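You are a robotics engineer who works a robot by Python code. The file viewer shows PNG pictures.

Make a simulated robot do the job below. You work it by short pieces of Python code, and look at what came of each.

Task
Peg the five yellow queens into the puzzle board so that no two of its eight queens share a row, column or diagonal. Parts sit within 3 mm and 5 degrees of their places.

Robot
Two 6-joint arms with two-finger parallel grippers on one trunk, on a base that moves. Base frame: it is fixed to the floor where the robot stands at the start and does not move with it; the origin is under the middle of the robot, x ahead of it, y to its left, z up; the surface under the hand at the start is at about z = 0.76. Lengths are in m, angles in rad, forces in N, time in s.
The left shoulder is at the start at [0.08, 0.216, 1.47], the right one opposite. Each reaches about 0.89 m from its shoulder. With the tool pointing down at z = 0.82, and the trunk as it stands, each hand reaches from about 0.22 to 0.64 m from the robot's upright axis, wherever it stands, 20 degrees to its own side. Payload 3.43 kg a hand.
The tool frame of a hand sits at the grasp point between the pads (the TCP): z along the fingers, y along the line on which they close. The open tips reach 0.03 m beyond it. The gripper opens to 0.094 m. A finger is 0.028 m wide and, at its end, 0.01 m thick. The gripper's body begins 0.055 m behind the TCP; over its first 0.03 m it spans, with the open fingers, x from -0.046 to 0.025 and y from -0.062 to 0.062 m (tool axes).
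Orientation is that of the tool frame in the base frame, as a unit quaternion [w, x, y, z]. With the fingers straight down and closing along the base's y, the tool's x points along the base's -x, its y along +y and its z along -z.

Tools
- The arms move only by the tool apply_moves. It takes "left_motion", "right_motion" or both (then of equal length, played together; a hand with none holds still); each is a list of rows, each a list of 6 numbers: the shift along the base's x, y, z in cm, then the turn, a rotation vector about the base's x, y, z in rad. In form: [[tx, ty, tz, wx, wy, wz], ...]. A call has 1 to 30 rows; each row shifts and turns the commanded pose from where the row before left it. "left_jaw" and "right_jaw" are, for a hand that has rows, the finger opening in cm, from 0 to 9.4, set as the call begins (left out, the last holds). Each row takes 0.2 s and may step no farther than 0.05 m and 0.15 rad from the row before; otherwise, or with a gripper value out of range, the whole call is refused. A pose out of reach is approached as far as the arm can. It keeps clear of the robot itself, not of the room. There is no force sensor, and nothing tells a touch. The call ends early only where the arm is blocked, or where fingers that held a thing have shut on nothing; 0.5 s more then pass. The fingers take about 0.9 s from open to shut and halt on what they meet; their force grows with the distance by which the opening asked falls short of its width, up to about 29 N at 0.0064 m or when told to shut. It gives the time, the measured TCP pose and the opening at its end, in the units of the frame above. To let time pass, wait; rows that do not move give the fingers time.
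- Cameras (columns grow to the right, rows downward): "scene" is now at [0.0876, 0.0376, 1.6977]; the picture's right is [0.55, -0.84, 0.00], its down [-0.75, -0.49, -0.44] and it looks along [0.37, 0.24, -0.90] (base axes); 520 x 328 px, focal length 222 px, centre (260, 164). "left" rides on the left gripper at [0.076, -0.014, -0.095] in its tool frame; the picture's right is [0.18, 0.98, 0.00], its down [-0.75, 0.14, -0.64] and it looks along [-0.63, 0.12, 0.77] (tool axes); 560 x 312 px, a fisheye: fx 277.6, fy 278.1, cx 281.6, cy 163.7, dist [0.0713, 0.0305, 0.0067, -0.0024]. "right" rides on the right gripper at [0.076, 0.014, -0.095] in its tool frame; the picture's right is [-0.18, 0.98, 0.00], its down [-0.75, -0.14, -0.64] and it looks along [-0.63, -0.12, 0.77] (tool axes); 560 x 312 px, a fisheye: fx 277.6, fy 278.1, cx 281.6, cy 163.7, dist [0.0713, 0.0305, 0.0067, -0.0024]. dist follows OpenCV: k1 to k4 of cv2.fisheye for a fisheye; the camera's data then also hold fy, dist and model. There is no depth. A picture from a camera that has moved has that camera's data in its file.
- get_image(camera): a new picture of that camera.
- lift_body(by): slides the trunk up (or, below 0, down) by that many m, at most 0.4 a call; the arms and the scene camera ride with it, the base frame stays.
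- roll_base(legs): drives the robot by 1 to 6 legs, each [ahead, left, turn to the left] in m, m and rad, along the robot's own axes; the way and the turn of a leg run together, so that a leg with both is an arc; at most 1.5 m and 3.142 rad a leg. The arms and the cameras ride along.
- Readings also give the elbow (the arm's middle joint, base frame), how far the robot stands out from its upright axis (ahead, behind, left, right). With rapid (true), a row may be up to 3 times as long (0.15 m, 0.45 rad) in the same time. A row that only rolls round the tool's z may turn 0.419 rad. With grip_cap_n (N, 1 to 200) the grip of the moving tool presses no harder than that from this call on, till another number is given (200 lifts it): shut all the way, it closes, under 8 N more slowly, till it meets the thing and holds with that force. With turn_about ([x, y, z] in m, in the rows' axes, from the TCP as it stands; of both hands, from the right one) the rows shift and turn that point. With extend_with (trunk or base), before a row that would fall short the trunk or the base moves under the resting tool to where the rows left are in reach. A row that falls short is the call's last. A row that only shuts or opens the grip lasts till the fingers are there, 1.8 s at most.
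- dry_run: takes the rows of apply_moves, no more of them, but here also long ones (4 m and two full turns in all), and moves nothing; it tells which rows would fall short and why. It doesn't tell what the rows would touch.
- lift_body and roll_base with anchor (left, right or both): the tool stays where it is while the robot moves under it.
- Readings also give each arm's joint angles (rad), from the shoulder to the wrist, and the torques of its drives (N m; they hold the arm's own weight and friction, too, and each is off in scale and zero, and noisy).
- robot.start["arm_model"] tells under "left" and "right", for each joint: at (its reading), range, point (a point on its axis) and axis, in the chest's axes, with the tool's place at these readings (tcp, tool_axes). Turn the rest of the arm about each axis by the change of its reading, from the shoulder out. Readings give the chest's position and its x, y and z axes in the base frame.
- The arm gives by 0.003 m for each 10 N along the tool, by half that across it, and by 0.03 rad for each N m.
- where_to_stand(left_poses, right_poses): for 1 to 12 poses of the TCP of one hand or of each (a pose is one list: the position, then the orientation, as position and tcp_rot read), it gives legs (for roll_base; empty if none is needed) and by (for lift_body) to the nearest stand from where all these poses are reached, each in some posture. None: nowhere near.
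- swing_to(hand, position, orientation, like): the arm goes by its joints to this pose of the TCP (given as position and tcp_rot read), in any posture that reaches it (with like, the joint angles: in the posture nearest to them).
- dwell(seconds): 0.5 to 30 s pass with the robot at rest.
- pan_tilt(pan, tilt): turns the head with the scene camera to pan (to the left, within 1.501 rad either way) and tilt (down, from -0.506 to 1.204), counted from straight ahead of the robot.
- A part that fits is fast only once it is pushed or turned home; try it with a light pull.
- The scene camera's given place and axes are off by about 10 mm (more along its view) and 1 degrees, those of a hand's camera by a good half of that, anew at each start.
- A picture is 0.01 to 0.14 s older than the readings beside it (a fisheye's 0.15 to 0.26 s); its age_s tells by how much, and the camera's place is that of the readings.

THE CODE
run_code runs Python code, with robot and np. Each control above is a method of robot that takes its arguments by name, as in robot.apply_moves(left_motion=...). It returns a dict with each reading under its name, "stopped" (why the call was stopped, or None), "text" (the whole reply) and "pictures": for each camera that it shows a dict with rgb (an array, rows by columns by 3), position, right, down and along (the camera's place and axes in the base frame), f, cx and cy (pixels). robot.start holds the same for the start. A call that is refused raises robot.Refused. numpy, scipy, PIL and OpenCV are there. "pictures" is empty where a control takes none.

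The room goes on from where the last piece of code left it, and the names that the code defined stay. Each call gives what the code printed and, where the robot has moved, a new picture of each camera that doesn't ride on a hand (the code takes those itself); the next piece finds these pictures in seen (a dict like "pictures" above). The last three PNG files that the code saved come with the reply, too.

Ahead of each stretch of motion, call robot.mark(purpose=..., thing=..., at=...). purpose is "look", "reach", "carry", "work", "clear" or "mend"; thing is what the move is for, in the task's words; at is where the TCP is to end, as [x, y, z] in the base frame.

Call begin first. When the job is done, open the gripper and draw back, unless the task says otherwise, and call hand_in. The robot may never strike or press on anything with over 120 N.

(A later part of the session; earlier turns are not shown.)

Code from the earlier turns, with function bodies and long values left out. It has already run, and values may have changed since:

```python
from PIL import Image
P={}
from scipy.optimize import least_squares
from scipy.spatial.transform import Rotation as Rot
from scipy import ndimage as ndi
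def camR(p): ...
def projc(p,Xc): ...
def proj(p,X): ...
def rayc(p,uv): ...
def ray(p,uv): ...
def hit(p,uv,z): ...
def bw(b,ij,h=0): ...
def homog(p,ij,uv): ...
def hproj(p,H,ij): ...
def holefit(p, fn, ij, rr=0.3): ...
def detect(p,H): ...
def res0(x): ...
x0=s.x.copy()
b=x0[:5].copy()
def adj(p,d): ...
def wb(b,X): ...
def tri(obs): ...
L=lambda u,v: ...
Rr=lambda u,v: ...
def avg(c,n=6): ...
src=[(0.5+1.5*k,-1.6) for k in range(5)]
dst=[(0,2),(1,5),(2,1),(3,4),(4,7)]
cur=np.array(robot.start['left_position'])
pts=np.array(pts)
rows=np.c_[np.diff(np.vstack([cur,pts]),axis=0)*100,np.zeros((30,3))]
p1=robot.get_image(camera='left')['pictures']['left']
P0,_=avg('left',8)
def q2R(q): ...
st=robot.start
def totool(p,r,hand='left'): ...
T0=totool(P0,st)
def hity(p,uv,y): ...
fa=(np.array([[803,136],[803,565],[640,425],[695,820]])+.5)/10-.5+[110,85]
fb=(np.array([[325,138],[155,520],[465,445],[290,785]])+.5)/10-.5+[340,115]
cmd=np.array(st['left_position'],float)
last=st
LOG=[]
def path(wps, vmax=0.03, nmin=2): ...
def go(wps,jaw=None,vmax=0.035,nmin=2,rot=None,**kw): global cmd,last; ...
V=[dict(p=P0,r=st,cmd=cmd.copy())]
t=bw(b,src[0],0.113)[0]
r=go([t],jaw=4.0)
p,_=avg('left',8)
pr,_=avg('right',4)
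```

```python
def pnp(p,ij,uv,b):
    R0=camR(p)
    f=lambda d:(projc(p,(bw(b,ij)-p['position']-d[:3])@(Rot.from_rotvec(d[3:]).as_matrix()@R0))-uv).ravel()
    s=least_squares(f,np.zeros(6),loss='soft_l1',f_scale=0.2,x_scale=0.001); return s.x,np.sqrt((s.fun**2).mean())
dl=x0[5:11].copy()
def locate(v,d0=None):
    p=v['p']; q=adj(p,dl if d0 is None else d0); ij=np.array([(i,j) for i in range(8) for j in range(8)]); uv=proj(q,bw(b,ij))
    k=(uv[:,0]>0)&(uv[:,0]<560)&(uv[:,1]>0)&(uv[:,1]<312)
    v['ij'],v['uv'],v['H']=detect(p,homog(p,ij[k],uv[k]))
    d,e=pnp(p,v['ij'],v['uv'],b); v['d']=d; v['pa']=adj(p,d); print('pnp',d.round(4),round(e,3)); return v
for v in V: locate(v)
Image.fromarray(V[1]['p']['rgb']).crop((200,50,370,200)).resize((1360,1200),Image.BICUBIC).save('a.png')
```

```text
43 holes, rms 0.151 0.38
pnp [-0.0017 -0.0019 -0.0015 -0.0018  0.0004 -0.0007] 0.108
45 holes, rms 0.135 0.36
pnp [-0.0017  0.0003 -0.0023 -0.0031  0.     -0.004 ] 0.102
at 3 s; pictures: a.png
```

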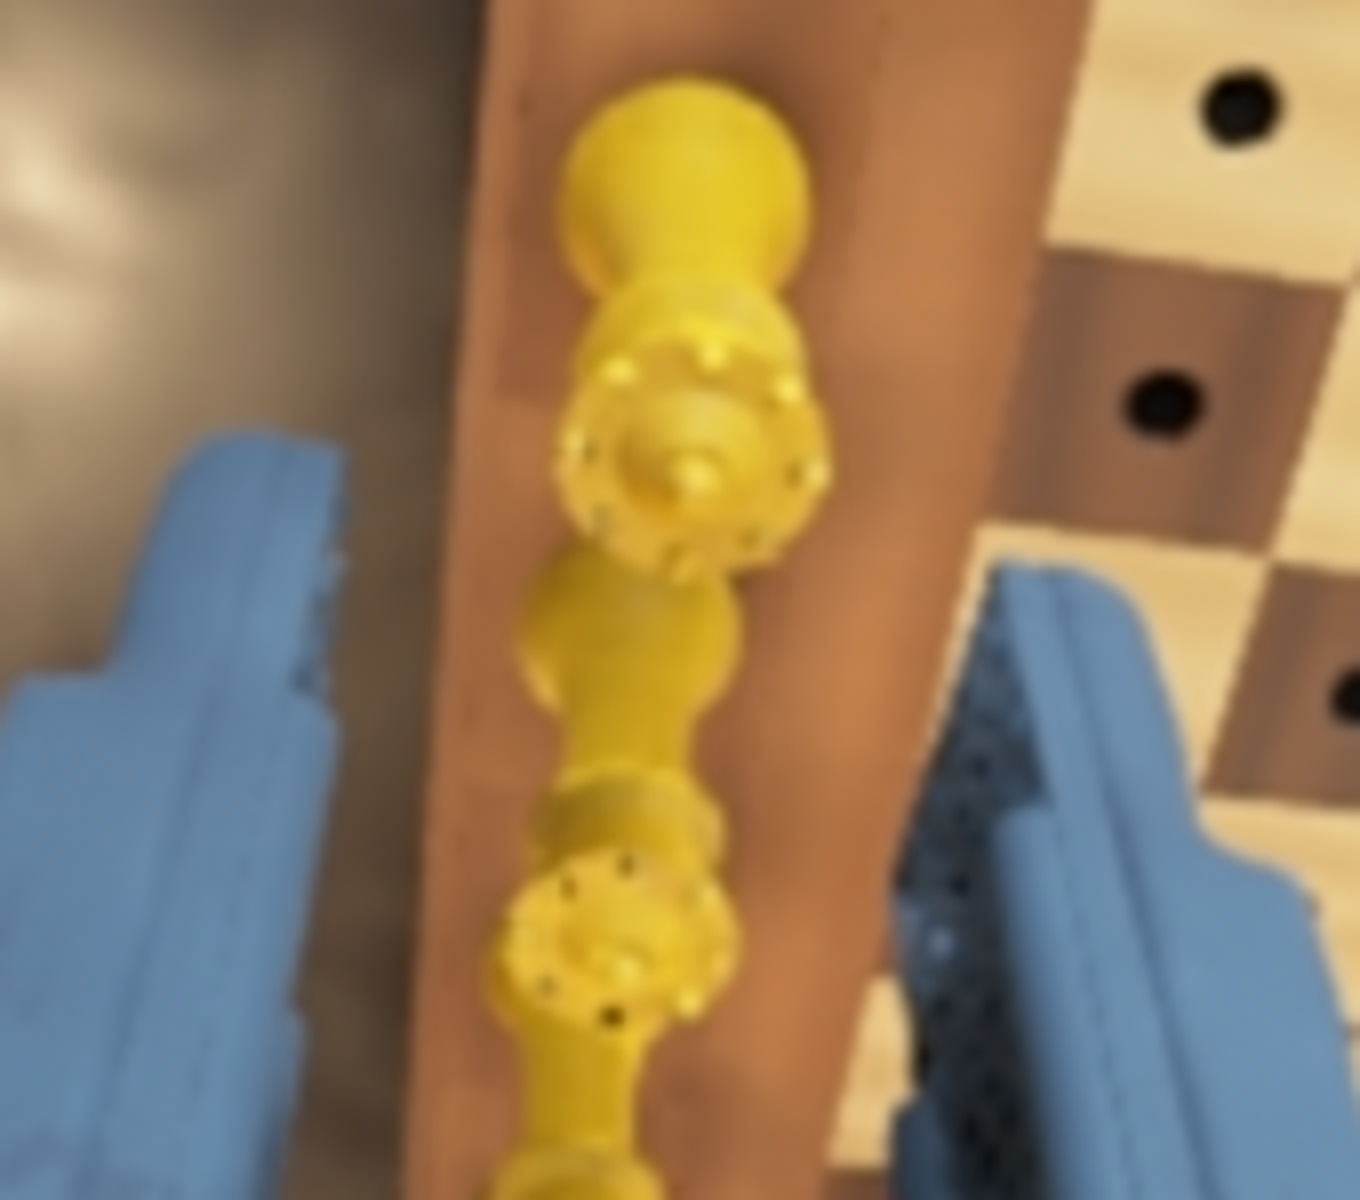

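```python
fc=(np.array([[347,447],[995,560],[893,875]])+.5)/8-.5+[200,50]
Rt=np.diag([-1.,1,-1])
Rc=np.mean([q2R(v['r']['left_tcp_rot']).T@camR(v['pa']) for v in V],0); u,_,vt=np.linalg.svd(Rc); Rc=u@vt
def resf(x):
    xn,xf,y,z,e=x[:5]; R=Rot.from_rotvec([x[5],0,x[6]]).as_matrix()@Rc
    X=np.array([[xn,y-0.047-e,z],[xn,y+0.047+e,z],[xn,y-0.02-e,z],[xn,y+0.02+e,z],[xf,y-0.047-e,z],[xf,y+0.047+e,z],[xf,y+0.02+e,z]])
    uv=np.array([fa[0],fb[0],fc[0],fc[1],fa[1],fb[1],fc[2]]); w=np.array([1,1,1,1,.3,.7,.3])[:,None]/0.4
    return np.r_[((projc(P0,X@R)-uv)*w).ravel(),x[5]/0.004,x[6]/0.004,e/0.001]
s=least_squares(resf,[-0.066,-0.092,0.014,0.12,0,0,0],x_scale=0.001); print(s.x.round(4),s.fun.round(1))
for v in V: print(v['pa']['position'])
print(bw(b,src[0])[0]-V[1]['pa']['position'])
C=lambda u,v:(np.array([u,v])+.5)/8-.5+[200,50]
pa=V[1]['pa']
for h in [0.054,0.056,0.058,0.06]:
    print(h,wb(b,hit(pa,[C(712,355),C(680,570),C(572,447),C(815,475),C(690,478)],b[2]+h)).round(3)[:,:2].tolist())
for h in [0,0.002]:
    print(h,wb(b,hit(pa,[C(690,76),C(557,205),C(812,205)],b[2]+h)).round(3)[:,:2].tolist())
print(wb(b,hit(pa,[C(1200,105),C(1282,110),C(1243,66),C(1238,149)],b[2])).round(3)[:,:2].tolist())
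```

```text
[-0.0673 -0.0942  0.0135  0.1221  0.0008  0.0012 -0.0016] [-0.2 -0.2 -0.   0.2  0.1  0.7  0.1 -0.7  0.2  0.3  0.  -0.4 -0.2  0.4
  0.3 -0.4  0.8]
[0.23991161 0.40679546 1.07701582]
[0.33630389 0.15844361 0.99180112]
[ 0.07925813  0.01714026 -0.20632235]
0.054 [[0.243, -1.581], [0.823, -1.583], [0.517, -1.876], [0.524, -1.298], [0.568, -1.591]]
0.056 [[0.214, -1.586], [0.787, -1.588], [0.485, -1.877], [0.491, -1.307], [0.535, -1.596]]
0.058 [[0.185, -1.591], [0.75, -1.593], [0.453, -1.878], [0.459, -1.315], [0.502, -1.601]]
0.06 [[0.156, -1.596], [0.714, -1.598], [0.42, -1.88], [0.426, -1.324], [0.469, -1.605]]
0 [[0.134, -1.624], [0.58, -1.969], [0.49, -1.213]]
0.002 [[0.114, -1.628], [0.556, -1.969], [0.466, -1.22]]
[[0.011, -0.123], [-0.015, 0.127], [-0.129, -0.024], [0.127, 0.025]]
at 3 s; pictures: none, as the robot has not moved
```

```python
G=np.array([-0.080,0.0135,0.122])   # middle of the finger tips from the camera, tool axes
Gc=G@Rc; Zc=np.array([0,0,1.])@Rc
dl=V[1]['d'].copy()
def look(n=6,crop=(200,50,370,200),name='a.png',k=7):
    p,_=avg('left',n); v=locate(dict(p=p,r=last,cmd=cmd.copy())); V.append(v)
    pa=v['pa']; R=camR(pa); v['tip']=pa['position']+R@Gc; v['ax']=R@Zc
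    print('tip',v['tip'].round(4),'tip-cmd',(v['tip']-cmd).round(4),'tip-read',(v['tip']-last['left_position']).round(4),'axis',v['ax'].round(4),'board',wb(b,v['tip']).round(4))
    im=Image.fromarray(p['rgb']).crop(crop); im.resize((im.width*k,im.height*k),Image.BICUBIC).save(name); return v
v=V[1]; tip=v['pa']['position']+camR(v['pa'])@Gc
HG=0.028
t=cmd+bw(b,src[0],HG)[0]-tip; print(t-cmd)
robot.mark(purpose='reach',thing='first yellow queen',at=t.tolist())
go([t+[0,0,0.03],t],vmax=0.02)
v=look(); print((bw(b,src[0],HG)[0]-v['tip']).round(4))
```

```text
[-0.00061315  0.00364118 -0.05623793]
stopped None cmd [0.4149 0.1792 0.8422] read [0.4143, 0.1794, 0.8428] [-0.001, 0.001, 1.0, 0.001] open 0.0398 tq [0.38, 7.35, -0.23, 6.93, 0.03, -0.07, -0.06] chest [0.0009, -0.0006, 1.4696]
36 holes, rms 0.118 0.21
pnp [-0.0027  0.0006  0.0013 -0.0038  0.0017 -0.0044] 0.084
tip [0.4168 0.176  0.8177] tip-cmd [ 0.0018 -0.0032 -0.0246] tip-read [ 0.0025 -0.0034 -0.0251] axis [-2.2e-03 -9.0e-04 -1.0e+00] board [[ 0.5376 -1.5897  0.0322]]
[-0.0012 -0.0004 -0.0042]
at 4 s; pictures: scene, a.png
```

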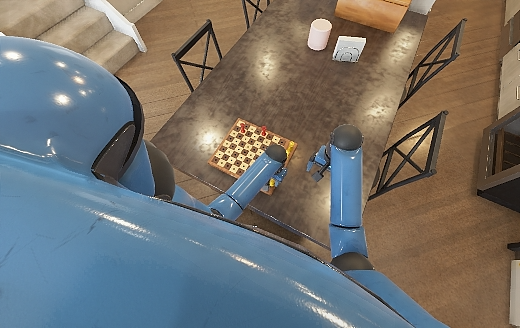

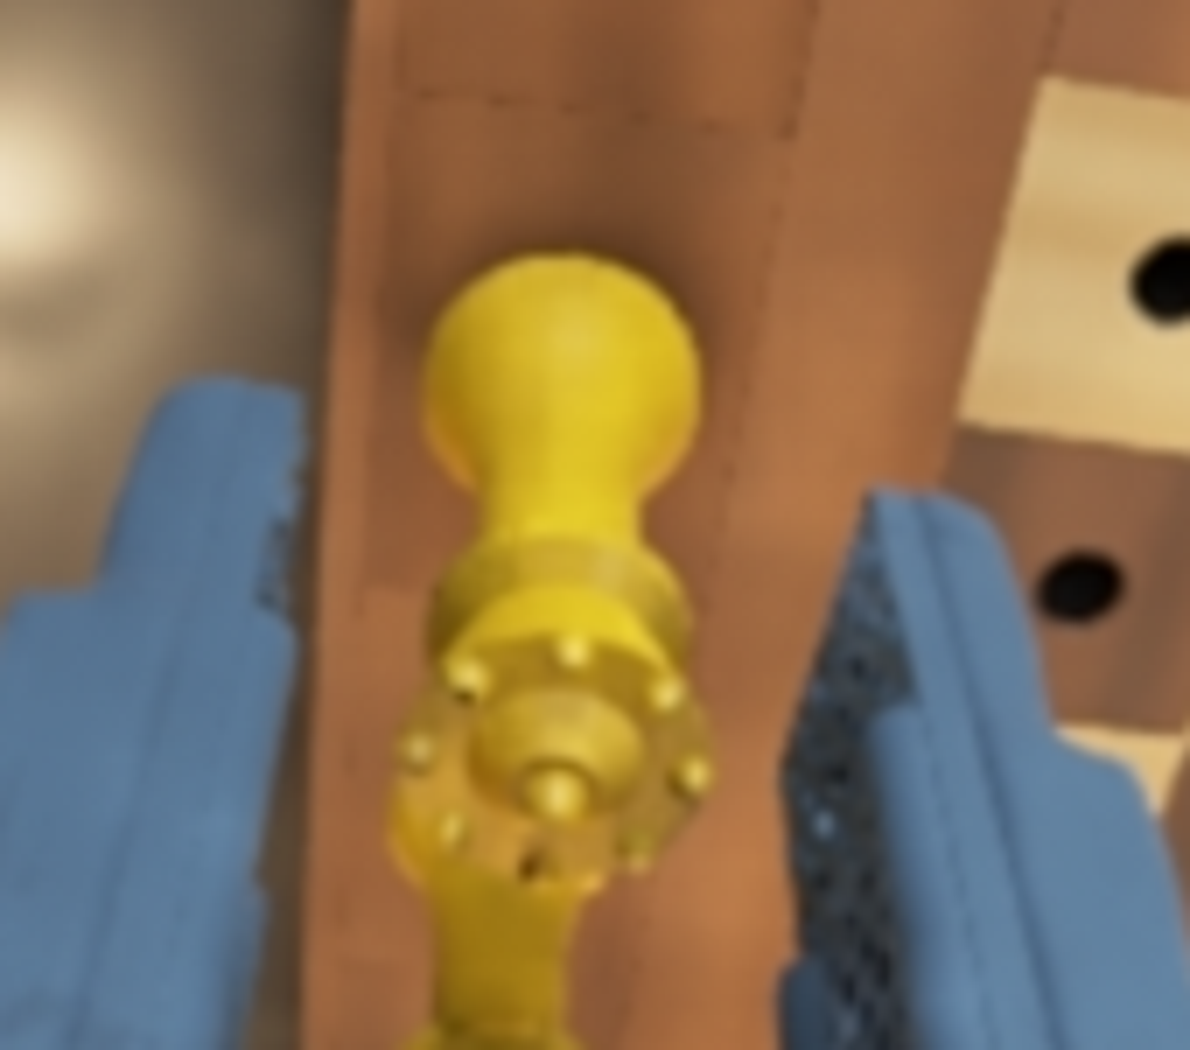

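```python
import time
v=look(crop=(0,0,560,312),k=2); print((bw(b,src[0],HG)[0]-v['tip']).round(4), v['p']['position'],V[2]['p']['position'],v['p']['age_s'])
for v in V:
    print(v['p']['position'],v['pa']['position'].round(4),v['r']['left_position'],v['cmd'].round(4),v['r']['clock'])
am=robot.start['arm_model']['left']
def fk(r):
    q=np.array(r['left_joint angles'])-am['at']; X=np.array(am['tcp']); R=np.array(am['tool_axes']).T
    for k in range(6,-1,-1):
        a=np.array(am['axis'][k])
        if np.linalg.norm(a)<.5: continue
        M=Rot.from_rotvec(a*q[k]).as_matrix(); X=M@(X-am['point'][k])+am['point'][k]; R=M@R
    A=np.array(r['chest axes']).T; return A@X+r['chest position']
for v in V: print(fk(v['r']).round(4))
```

```text
36 holes, rms 0.117 0.21
pnp [-0.0027  0.0005  0.0013 -0.0038  0.0017 -0.0044] 0.083
tip [0.4168 0.176  0.8176] tip-cmd [ 0.0018 -0.0032 -0.0246] tip-read [ 0.0025 -0.0034 -0.0252] axis [-2.2e-03 -9.0e-04 -1.0e+00] board [[ 0.5377 -1.5898  0.0322]]
[-0.0012 -0.0004 -0.0042] [0.3397 0.1623 0.9385] [0.3397 0.1623 0.9385] 0.234
[0.2416 0.4087 1.0785] [0.2399 0.4068 1.077 ] [0.3166, 0.4246, 0.9833] [0.3166 0.4246 0.9833] 0.0
[0.338  0.1581 0.9941] [0.3363 0.1584 0.9918] [0.4142, 0.173, 0.8979] [0.4156 0.1756 0.8985] 3.1
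[0.3397 0.1623 0.9385] [0.337  0.1629 0.9398] [0.4143, 0.1794, 0.8428] [0.4149 0.1792 0.8422] 4.5
[0.3397 0.1623 0.9385] [0.337  0.1628 0.9398] [0.4143, 0.1794, 0.8428] [0.4149 0.1792 0.8422] 4.5
[0.3175 0.4231 0.9847]
[0.4146 0.172  0.8985]
[0.4159 0.1773 0.8428]
[0.4159 0.1773 0.8428]
at 4 s; pictures: a.png
```

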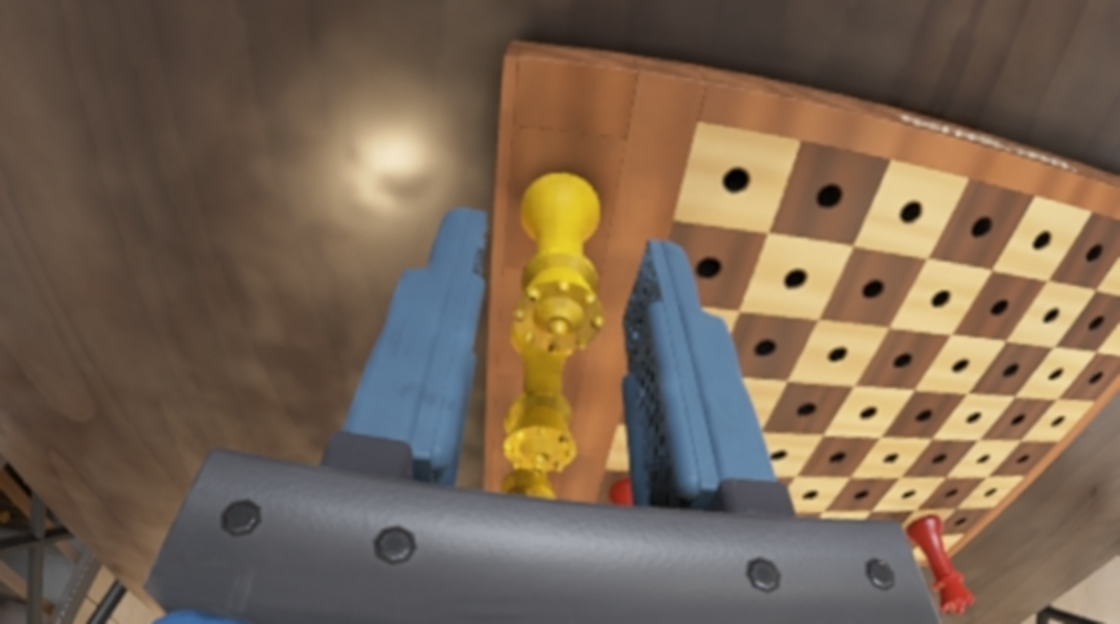

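```python
last=robot.dwell(seconds=0.5); print(last['left_position'],last['clock'])
v=look(); print((bw(b,src[0],HG)[0]-v['tip']).round(4), v['p']['position'])
```

```text
[0.4142, 0.1795, 0.843] 5.0
36 holes, rms 0.137 0.24
pnp [-0.0024  0.0008 -0.0021 -0.0036  0.0012 -0.0042] 0.097
tip [0.4172 0.1764 0.8145] tip-cmd [ 0.0022 -0.0028 -0.0277] tip-read [ 0.003  -0.0031 -0.0285] axis [-1.e-03 -9.e-04 -1.e+00] board [[ 0.5504 -1.5775  0.0291]]
[-0.0016 -0.0008 -0.0011] [0.3396 0.1624 0.9387]
at 5 s; pictures: scene, a.png
```

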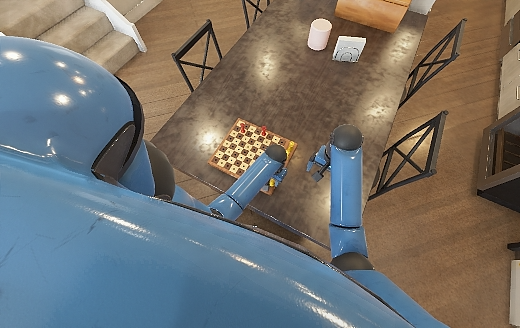

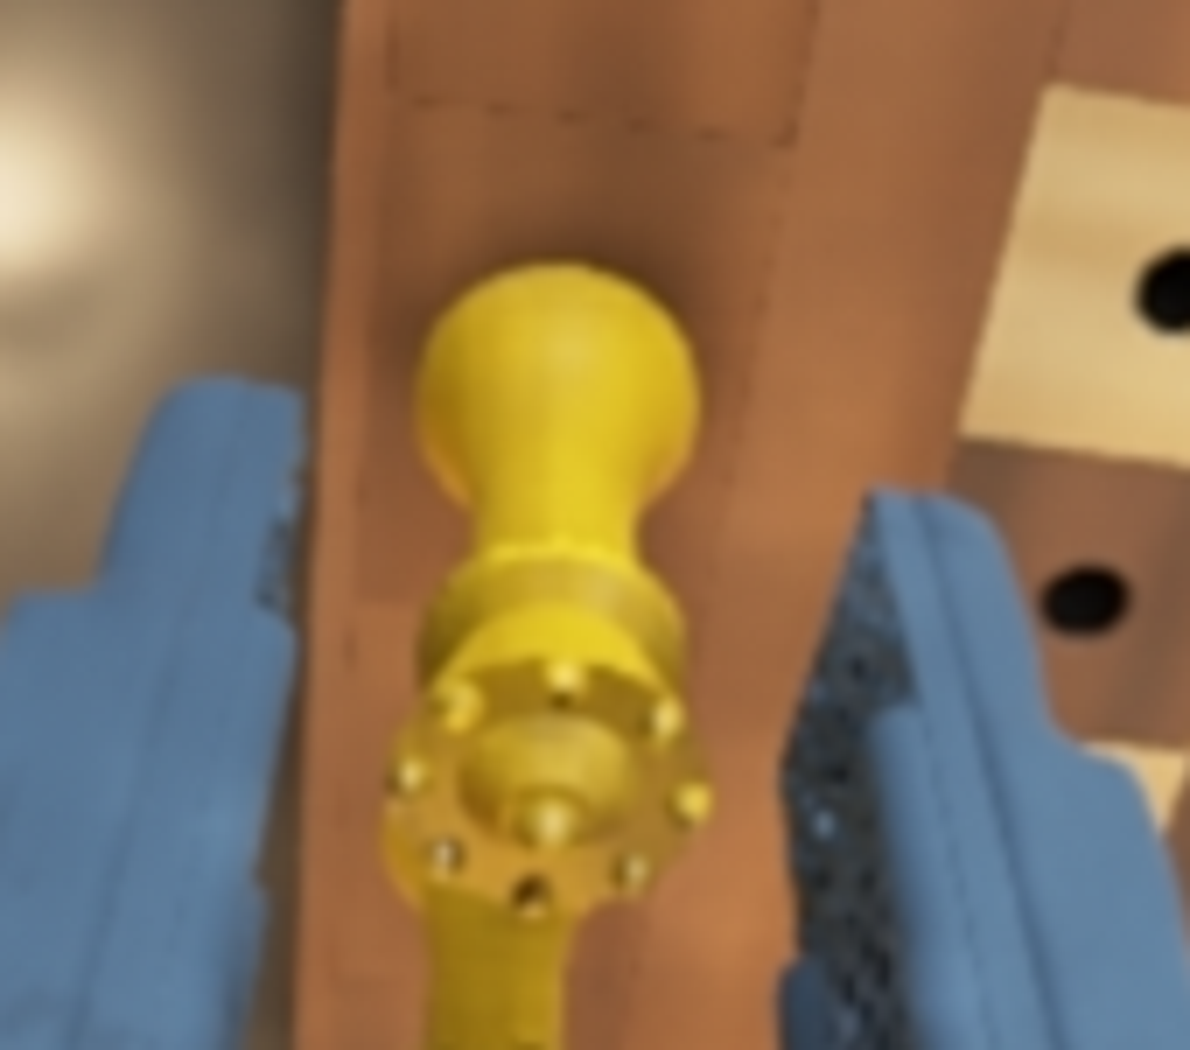

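```python
def go(wps,jaw=None,vmax=0.035,nmin=2,settle=0,**kw):
    global cmd,last
    d=path(wps,vmax,nmin) if np.linalg.norm(np.array(wps[-1])-cmd)>1e-6 or len(wps)>1 else np.zeros((1,3))
    d=np.vstack([d,np.zeros((settle,3))])
    a=dict(left_motion=np.c_[d*100,np.zeros((len(d),3))].tolist(),**kw)
    if jaw is not None: a['left_jaw']=jaw
    r=robot.apply_moves(**a); cmd=cmd+d.sum(0); last=r; LOG.append((cmd.copy(),r))
    print('t',r['clock'],'stopped',r['stopped'],'cmd',cmd.round(4),'read',r['left_position'],r['left_tcp_rot'],'open',r['left_opening'],'tq',r['left_joint torques'],'chest z',r['chest position'][2])
    if r['stopped']: print(r['text']); raise RuntimeError('stopped')
    return r
def basefit(v,zc,c0=None,show=None):
    # circle of the queen's foot, in the plane zc below the camera (tool axes)
    p=v['p']; g=p['rgb'].astype(float); Y=0.68*g[:,:,1]-g[:,:,2]
    c=np.array(G[:2] if c0 is None else c0,float); an=np.radians(np.arange(-95,96,5))+np.arctan2(-G[1],-G[0]); rr=np.arange(0.008,0.017,0.0001)
    for it in range(3):
        E=[]
        for a in an:
            X=np.c_[c[0]+rr*np.cos(a),c[1]+rr*np.sin(a),zc+0*rr]; uv=projc(p,X@Rc)
            y=ndi.map_coordinates(Y,[uv[:,1],uv[:,0]],order=3); dy=-np.gradient(ndi.gaussian_filter1d(y,3)); k=dy.argmax()
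            w=np.clip(dy-0.5*dy[k],0,None)*(abs(np.arange(len(rr))-k)<15); E.append((X[:,:2]*w[:,None]).sum(0)/w.sum())
        E=np.array(E); s=least_squares(lambda x:np.hypot(*(E-x[:2]).T)-x[2],np.r_[c,0.012],loss='soft_l1',f_scale=0.0001,x_scale=0.001); c=s.x[:2]
    print('foot',(s.x*1000).round(2),'rms',(np.sqrt((s.fun**2).mean())*1000).round(2)); return s.x
def incam(v,X): return Rc@(camR(v['pa']).T@(X-v['pa']['position']))
h=incam(v,bw(b,src[0])[0]); print('hole',(h*1000).round(2)); basefit(v,h[2]-0.001)
t=cmd+[-0.0012,-0.0008,-0.001]
robot.mark(purpose='reach',thing='first yellow queen',at=t.tolist())
go([t],jaw=0,nmin=1,settle=4)
v=look(); h=incam(v,bw(b,src[0])[0]); print('hole',(h*1000).round(2)); basefit(v,h[2]-0.001)
```

```text
hole [-78.43  12.68 151.05]
foot [-78.86  12.83  11.88] rms 0.12
t 6.1 stopped None cmd [0.4137 0.1784 0.8412] read [0.4132, 0.1765, 0.8423] [-0.001, 0.001, 1.0, 0.001] open 0.0191 tq [0.18, 7.84, -0.38, 6.61, -0.01, -0.05, -0.01] chest z 1.4696
40 holes, rms 0.125 0.28
pnp [-0.0018  0.0004 -0.0019 -0.0041 -0.     -0.0029] 0.092
tip [0.4154 0.1753 0.8133] tip-cmd [ 0.0017 -0.0031 -0.0279] tip-read [ 0.0022 -0.0012 -0.029 ] axis [-0.0016 -0.0011 -1.    ] board [[ 0.4955 -1.6075  0.0279]]
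hole [-80.18  13.79 149.87]
foot [-80.14  13.82  11.63] rms 0.32
at 6 s; pictures: scene, a.png
```

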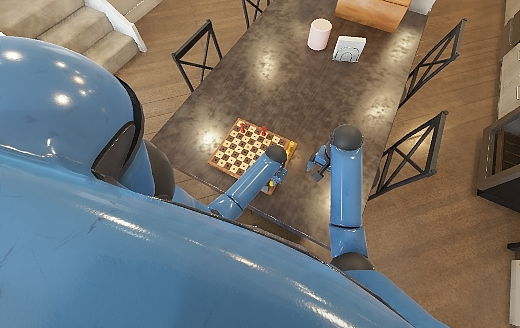

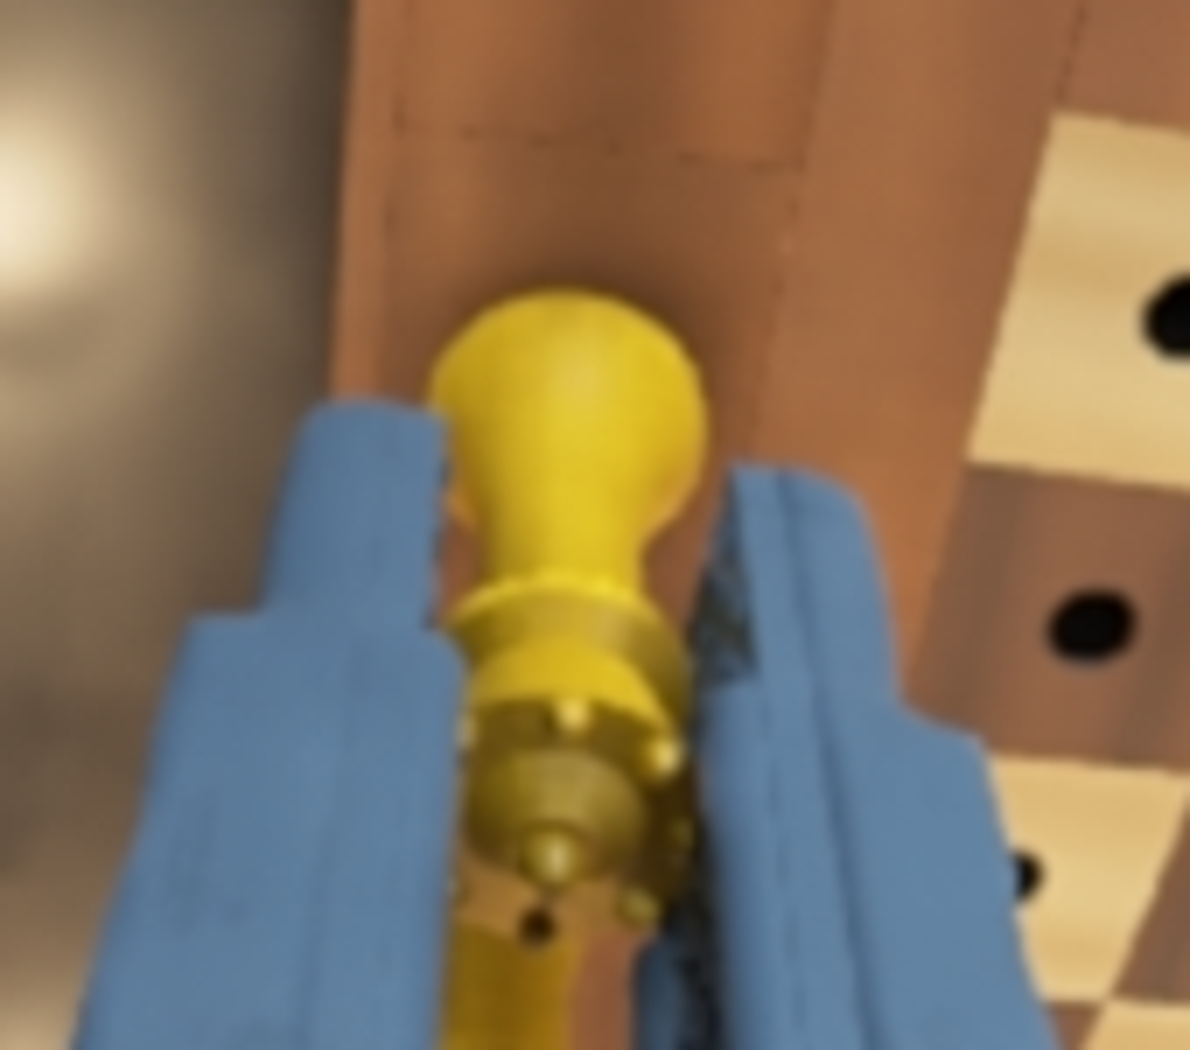

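```python
def basefit(v,zc,c0=None,R0=None):
    p=v['p']; g=p['rgb'].astype(float); Y=0.68*g[:,:,1]-g[:,:,2]
    c=np.array(G[:2] if c0 is None else c0,float); an=np.radians(np.arange(-55,96,5))+np.arctan2(-G[1],-G[0]); rr=np.arange(0.009,0.015,0.0001)
    for it in range(3):
        E=[]
        for a in an:
            X=np.c_[c[0]+rr*np.cos(a),c[1]+rr*np.sin(a),zc+0*rr]; uv=projc(p,X@Rc)
            y=ndi.map_coordinates(Y,[uv[:,1],uv[:,0]],order=3); dy=-np.gradient(ndi.gaussian_filter1d(y,3)); k=dy.argmax()
            w=np.clip(dy-0.5*dy[k],0,None)*(abs(np.arange(len(rr))-k)<15); E.append((X[:,:2]*w[:,None]).sum(0)/w.sum())
        E=np.array(E); s=least_squares(lambda x:np.r_[np.hypot(*(E-x[:2]).T)-(R0 or x[2]),1e-4*(x[2]-0.012)],np.r_[c,0.012],loss='soft_l1',f_scale=0.0001,x_scale=0.001); c=s.x[:2]
    print('foot',(s.x*1000).round(2),'rms',(np.sqrt((s.fun**2).mean())*1000).round(2)); return s.x
vg=v; hg=h.copy(); fg=basefit(v,hg[2]-0.001,R0=0.0119); basefit(v,hg[2]-0.001); zg=cmd[2]
robot.mark(purpose='carry',thing='first yellow queen',at=(cmd+bw(b,dst[0])[0]-bw(b,src[0])[0]).tolist())
go([cmd+[0,0,0.035]],vmax=0.01,settle=1)
v=look(); basefit(v,hg[2]-0.001,R0=0.0119); basefit(v,hg[2]-0.001)
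```

```text
foot [-80.49  13.79  12.  ] rms 0.1
foot [-80.26  13.82  11.71] rms 0.09
t 7.8 stopped None cmd [0.4137 0.1784 0.8762] read [0.4137, 0.1771, 0.8795] [0.0, 0.001, 1.0, 0.001] open 0.0191 tq [0.6, 7.52, -0.14, 6.35, 0.06, -0.19, -0.02] chest z 1.4696
47 holes, rms 0.134 0.33
pnp [-0.0026 -0.0001 -0.0016 -0.0043 -0.0005 -0.0049] 0.095
tip [0.4156 0.1756 0.8493] tip-cmd [ 0.0019 -0.0028 -0.0269] tip-read [ 0.0019 -0.0015 -0.0302] axis [-5.e-04 -9.e-04 -1.e+00] board [[ 0.502  -1.5985  0.0638]]
foot [-80.17  13.83  12.  ] rms 0.1
foot [-79.94  13.84  11.72] rms 0.1
at 8 s; pictures: scene, a.png
```

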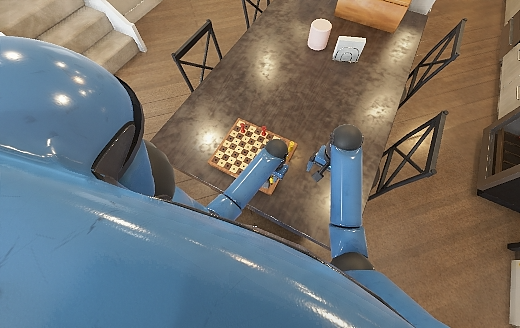

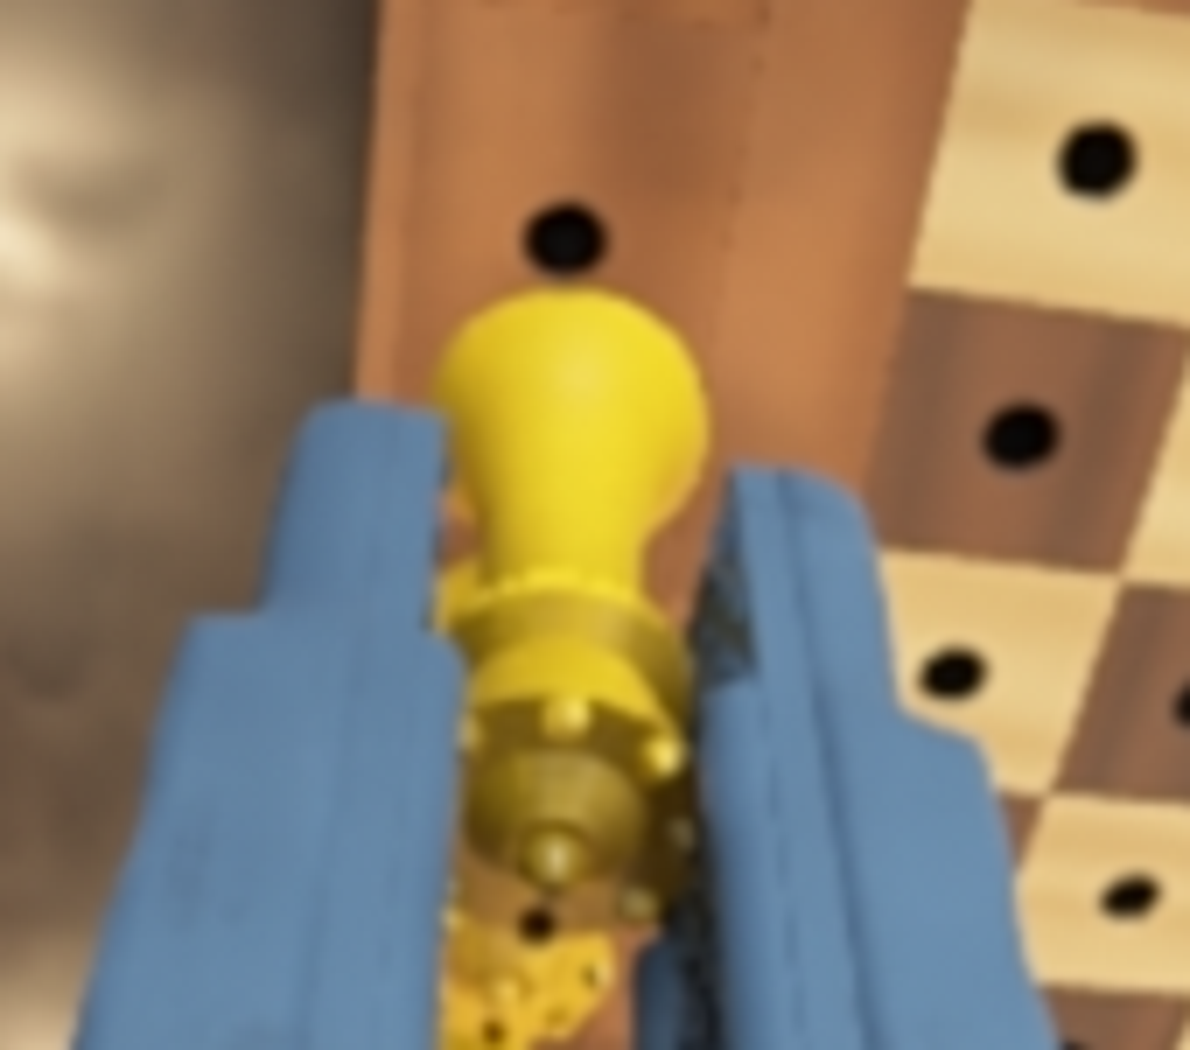

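```python
u=holefit(v['p'],lambda q:proj(v['pa'],bw(b,q)),src[0],rr=0.19); print(u, None if u is None else wb(b,hit(v['pa'],u,b[2])), wb(b,hit(v['pa'],(np.array([566,239])+.5)/7-.5+[200,50],b[2])))
def footw(v,f): return v['pa']['position']+camR(v['pa'])@(np.array(f)@Rc)
F=hg.copy()
t=cmd+bw(b,dst[0],0.022)[0]-footw(v,F)
go([t],vmax=0.03,settle=2)
v=look(); basefit(v,hg[2]-0.001,R0=0.0119); print('err',((bw(b,dst[0])[0]-footw(v,F))*1000).round(2))
```

```text
[280.3804678   83.86704055] [[ 0.49713328 -1.59732525  0.        ]] [[ 0.49339151 -1.5966937   0.        ]]
t 9.4 stopped None cmd [0.3894 0.2946 0.8623] read [0.3893, 0.2933, 0.8646] [-0.001, 0.001, 1.0, 0.001] open 0.0191 tq [-0.25, 6.96, -0.25, 6.81, -0.05, -0.11, 0.02] chest z 1.4696
24 holes, rms 0.113 0.21
pnp [-0.0017 -0.     -0.0009 -0.0065 -0.0001 -0.0009] 0.096
tip [0.3924 0.2906 0.8347] tip-cmd [ 0.003  -0.004  -0.0276] tip-read [ 0.0031 -0.0027 -0.0299] axis [-0.0011 -0.0014 -1.    ] board [[0.0265 1.9538 0.0492]]
foot [-80.32  13.8   12.  ] rms 0.36
err [ -1.11   1.21 -21.34]
at 9 s; pictures: scene, a.png
```

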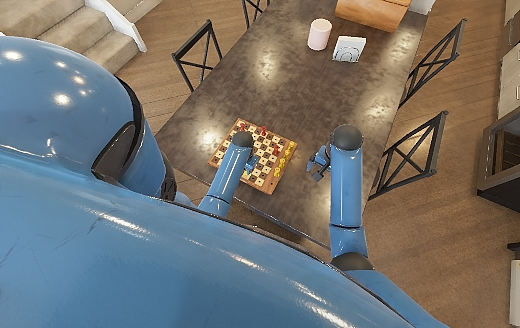

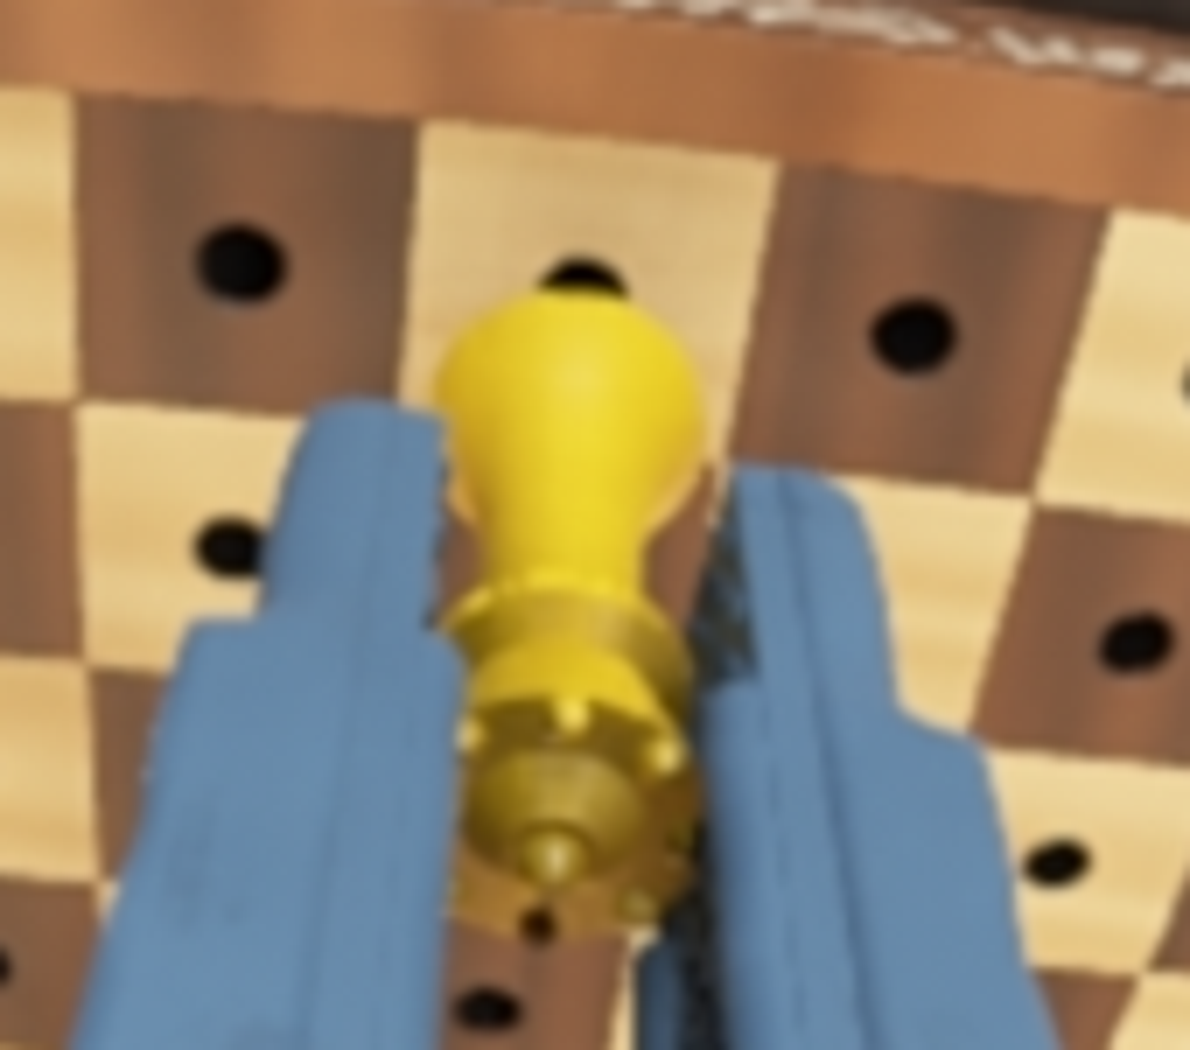

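```python
t=cmd+bw(b,dst[0],0.017)[0]-footw(v,F)
go([t],nmin=1,settle=2)
v=look(); basefit(v,hg[2]-0.001,R0=0.0119); print('err',((bw(b,dst[0])[0]-footw(v,F))*1000).round(2))
```

```text
t 10.1 stopped None cmd [0.3883 0.2958 0.858 ] read [0.3896, 0.2952, 0.8585] [0.0, 0.001, 1.0, 0.001] open 0.0191 tq [-0.06, 6.46, -0.21, 7.13, 0.0, -0.18, 0.0] chest z 1.4696
22 holes, rms 0.118 0.22
pnp [-0.0015 -0.0002 -0.002  -0.0048  0.0016 -0.0028] 0.088
tip [0.392  0.2922 0.8302] tip-cmd [ 0.0036 -0.0036 -0.0278] tip-read [ 0.0024 -0.003  -0.0283] axis [-1.9e-03 -2.0e-04 -1.0e+00] board [[0.0155 2.0042 0.0447]]
foot [-80.3  13.8  12. ] rms 0.34
err [ -0.62  -0.45 -16.85]
at 10 s; pictures: scene, a.png
```

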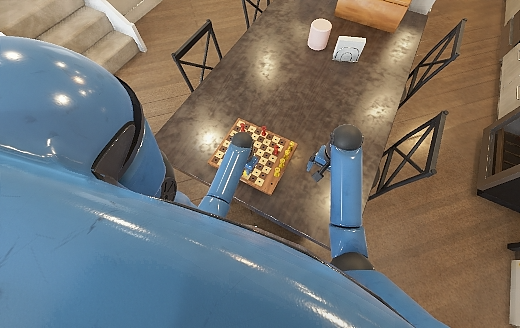

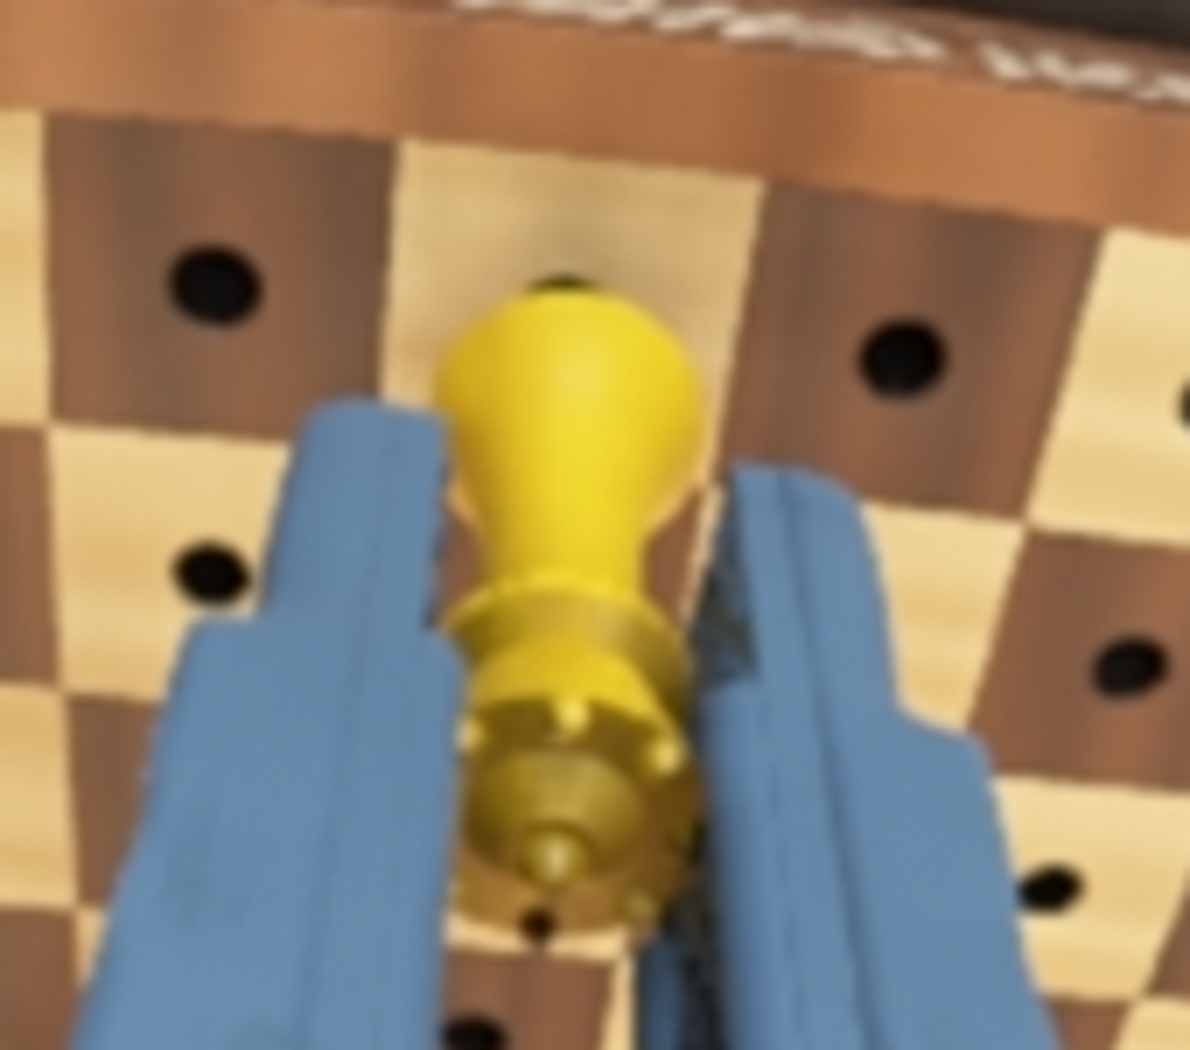

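```python
e=bw(b,dst[0],0.006)[0]-footw(v,F); t=cmd+e
go([cmd+[e[0],e[1],-0.002],t],vmax=0.005,settle=1)
v=look(); basefit(v,hg[2]-0.001,R0=0.0119); print('err',((bw(b,dst[0])[0]-footw(v,F))*1000).round(2))
```

```text
t 11.2 stopped None cmd [0.3877 0.2953 0.8471] read [0.3882, 0.2935, 0.8469] [-0.001, 0.001, 1.0, 0.001] open 0.0191 tq [0.42, 6.88, -0.19, 6.57, 0.0, -0.17, -0.05] chest z 1.4696
22 holes, rms 0.131 0.2
pnp [-0.0019 -0.0008  0.0004 -0.002   0.0004 -0.0026] 0.094
tip [0.39   0.2912 0.8204] tip-cmd [ 0.0023 -0.0042 -0.0267] tip-read [ 0.0018 -0.0023 -0.0265] axis [-1.1e-03  3.0e-04 -1.0e+00] board [[-0.0474  1.9763  0.035 ]]
foot [-81.53  13.84  12.  ] rms 0.15
err [ 1.35  0.58 -7.09]
at 11 s; pictures: scene, a.png
```

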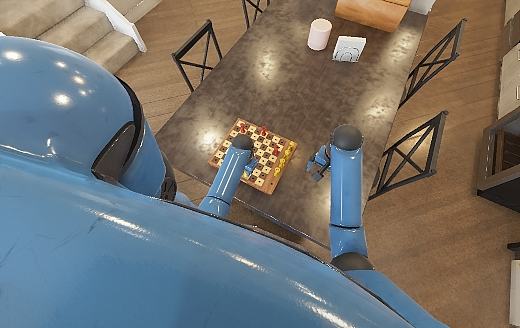

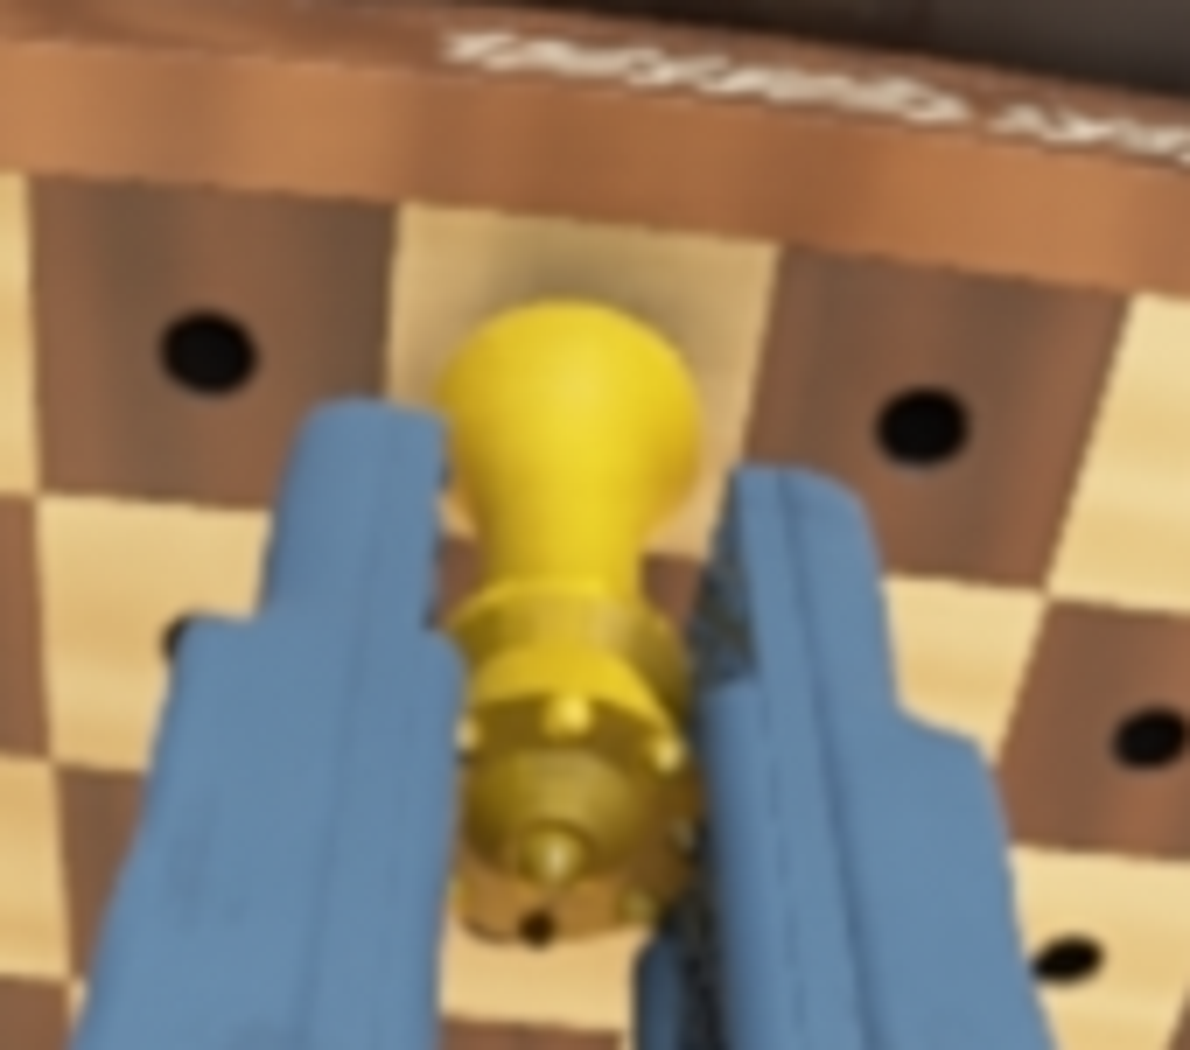

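```python
e=bw(b,dst[0],-0.002)[0]-footw(v,F); t=cmd+e*[0.6,0.6,1]
robot.mark(purpose='work',thing='first yellow queen',at=t.tolist())
go([t],vmax=0.005,settle=2)
v=look(); basefit(v,hg[2]-0.001,R0=0.0119); print('err',((bw(b,dst[0])[0]-footw(v,F))*1000).round(2))
```

```text
t 12.3 stopped None cmd [0.3885 0.2957 0.838 ] read [0.3894, 0.2945, 0.8427] [0.001, 0.001, 1.0, 0.001] open 0.0191 tq [0.15, 4.29, -0.2, 4.62, 0.04, -0.2, -0.04] chest z 1.4697
22 holes, rms 0.117 0.22
pnp [-0.0022 -0.0011  0.0009 -0.0038 -0.0003 -0.0034] 0.084
tip [0.3915 0.2916 0.8132] tip-cmd [ 0.003  -0.0041 -0.0248] tip-read [ 0.0021 -0.0029 -0.0295] axis [ 0.0027 -0.     -1.    ] board [[4.0000e-04 1.9859e+00 2.7700e-02]]
foot [-80.67  13.62  12.  ] rms 0.15
err [-0.3   0.17  0.12]
at 12 s; pictures: scene, a.png
```

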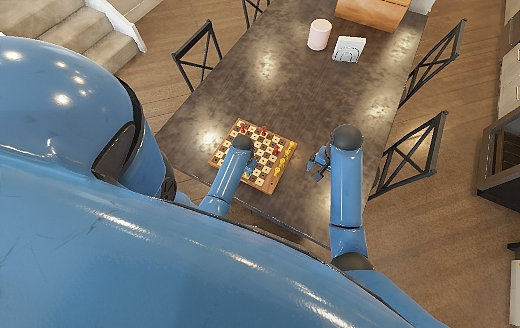

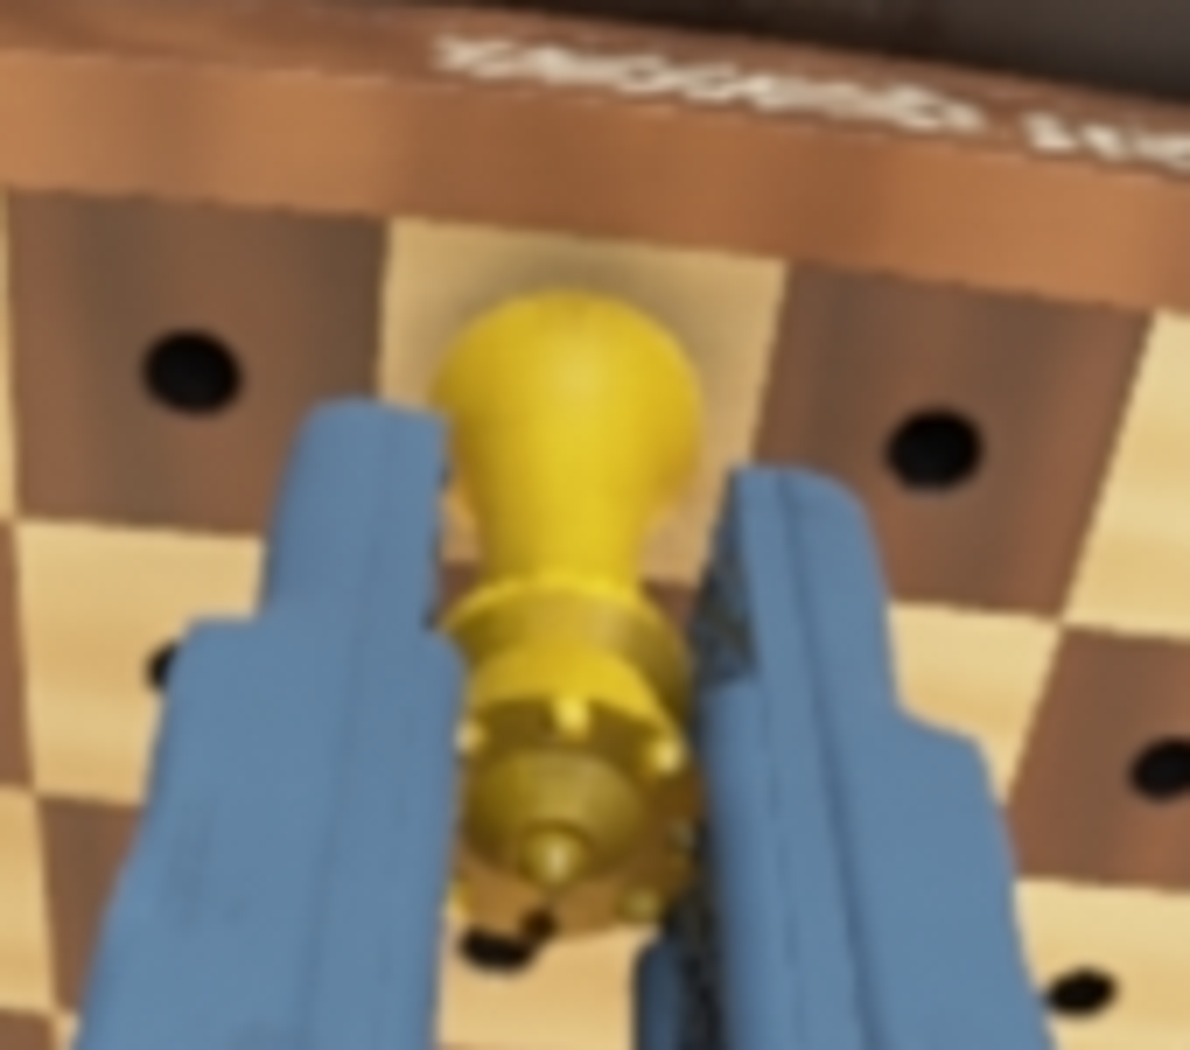

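```python
home=cmd.copy()
t=cmd+[0,0,0.0045]
robot.mark(purpose='work',thing='first yellow queen',at=t.tolist())
go([t],settle=2)
v=look(); basefit(v,hg[2]-0.001,R0=0.0119); print('err',((bw(b,dst[0])[0]-footw(v,F))*1000).round(2))
```

```text
t 13.2 stopped None cmd [0.3885 0.2957 0.8425] read [0.3878, 0.2936, 0.844] [0.0, -0.001, 1.0, 0.002] open 0.0191 tq [-0.26, 5.65, 0.06, 6.5, 0.04, -0.21, 0.0] chest z 1.4696
22 holes, rms 0.127 0.23
pnp [-0.0001  0.0007 -0.0013 -0.0062  0.0021 -0.0026] 0.097
tip [0.3907 0.2919 0.8147] tip-cmd [ 0.0022 -0.0038 -0.0278] tip-read [ 0.0029 -0.0017 -0.0293] axis [-3.e-04 -1.e-03 -1.e+00] board [[-0.024   1.9967  0.0292]]
foot [-80.92  13.64  12.  ] rms 0.15
err [ 0.61 -0.1  -1.35]
at 13 s; pictures: scene, a.png
```

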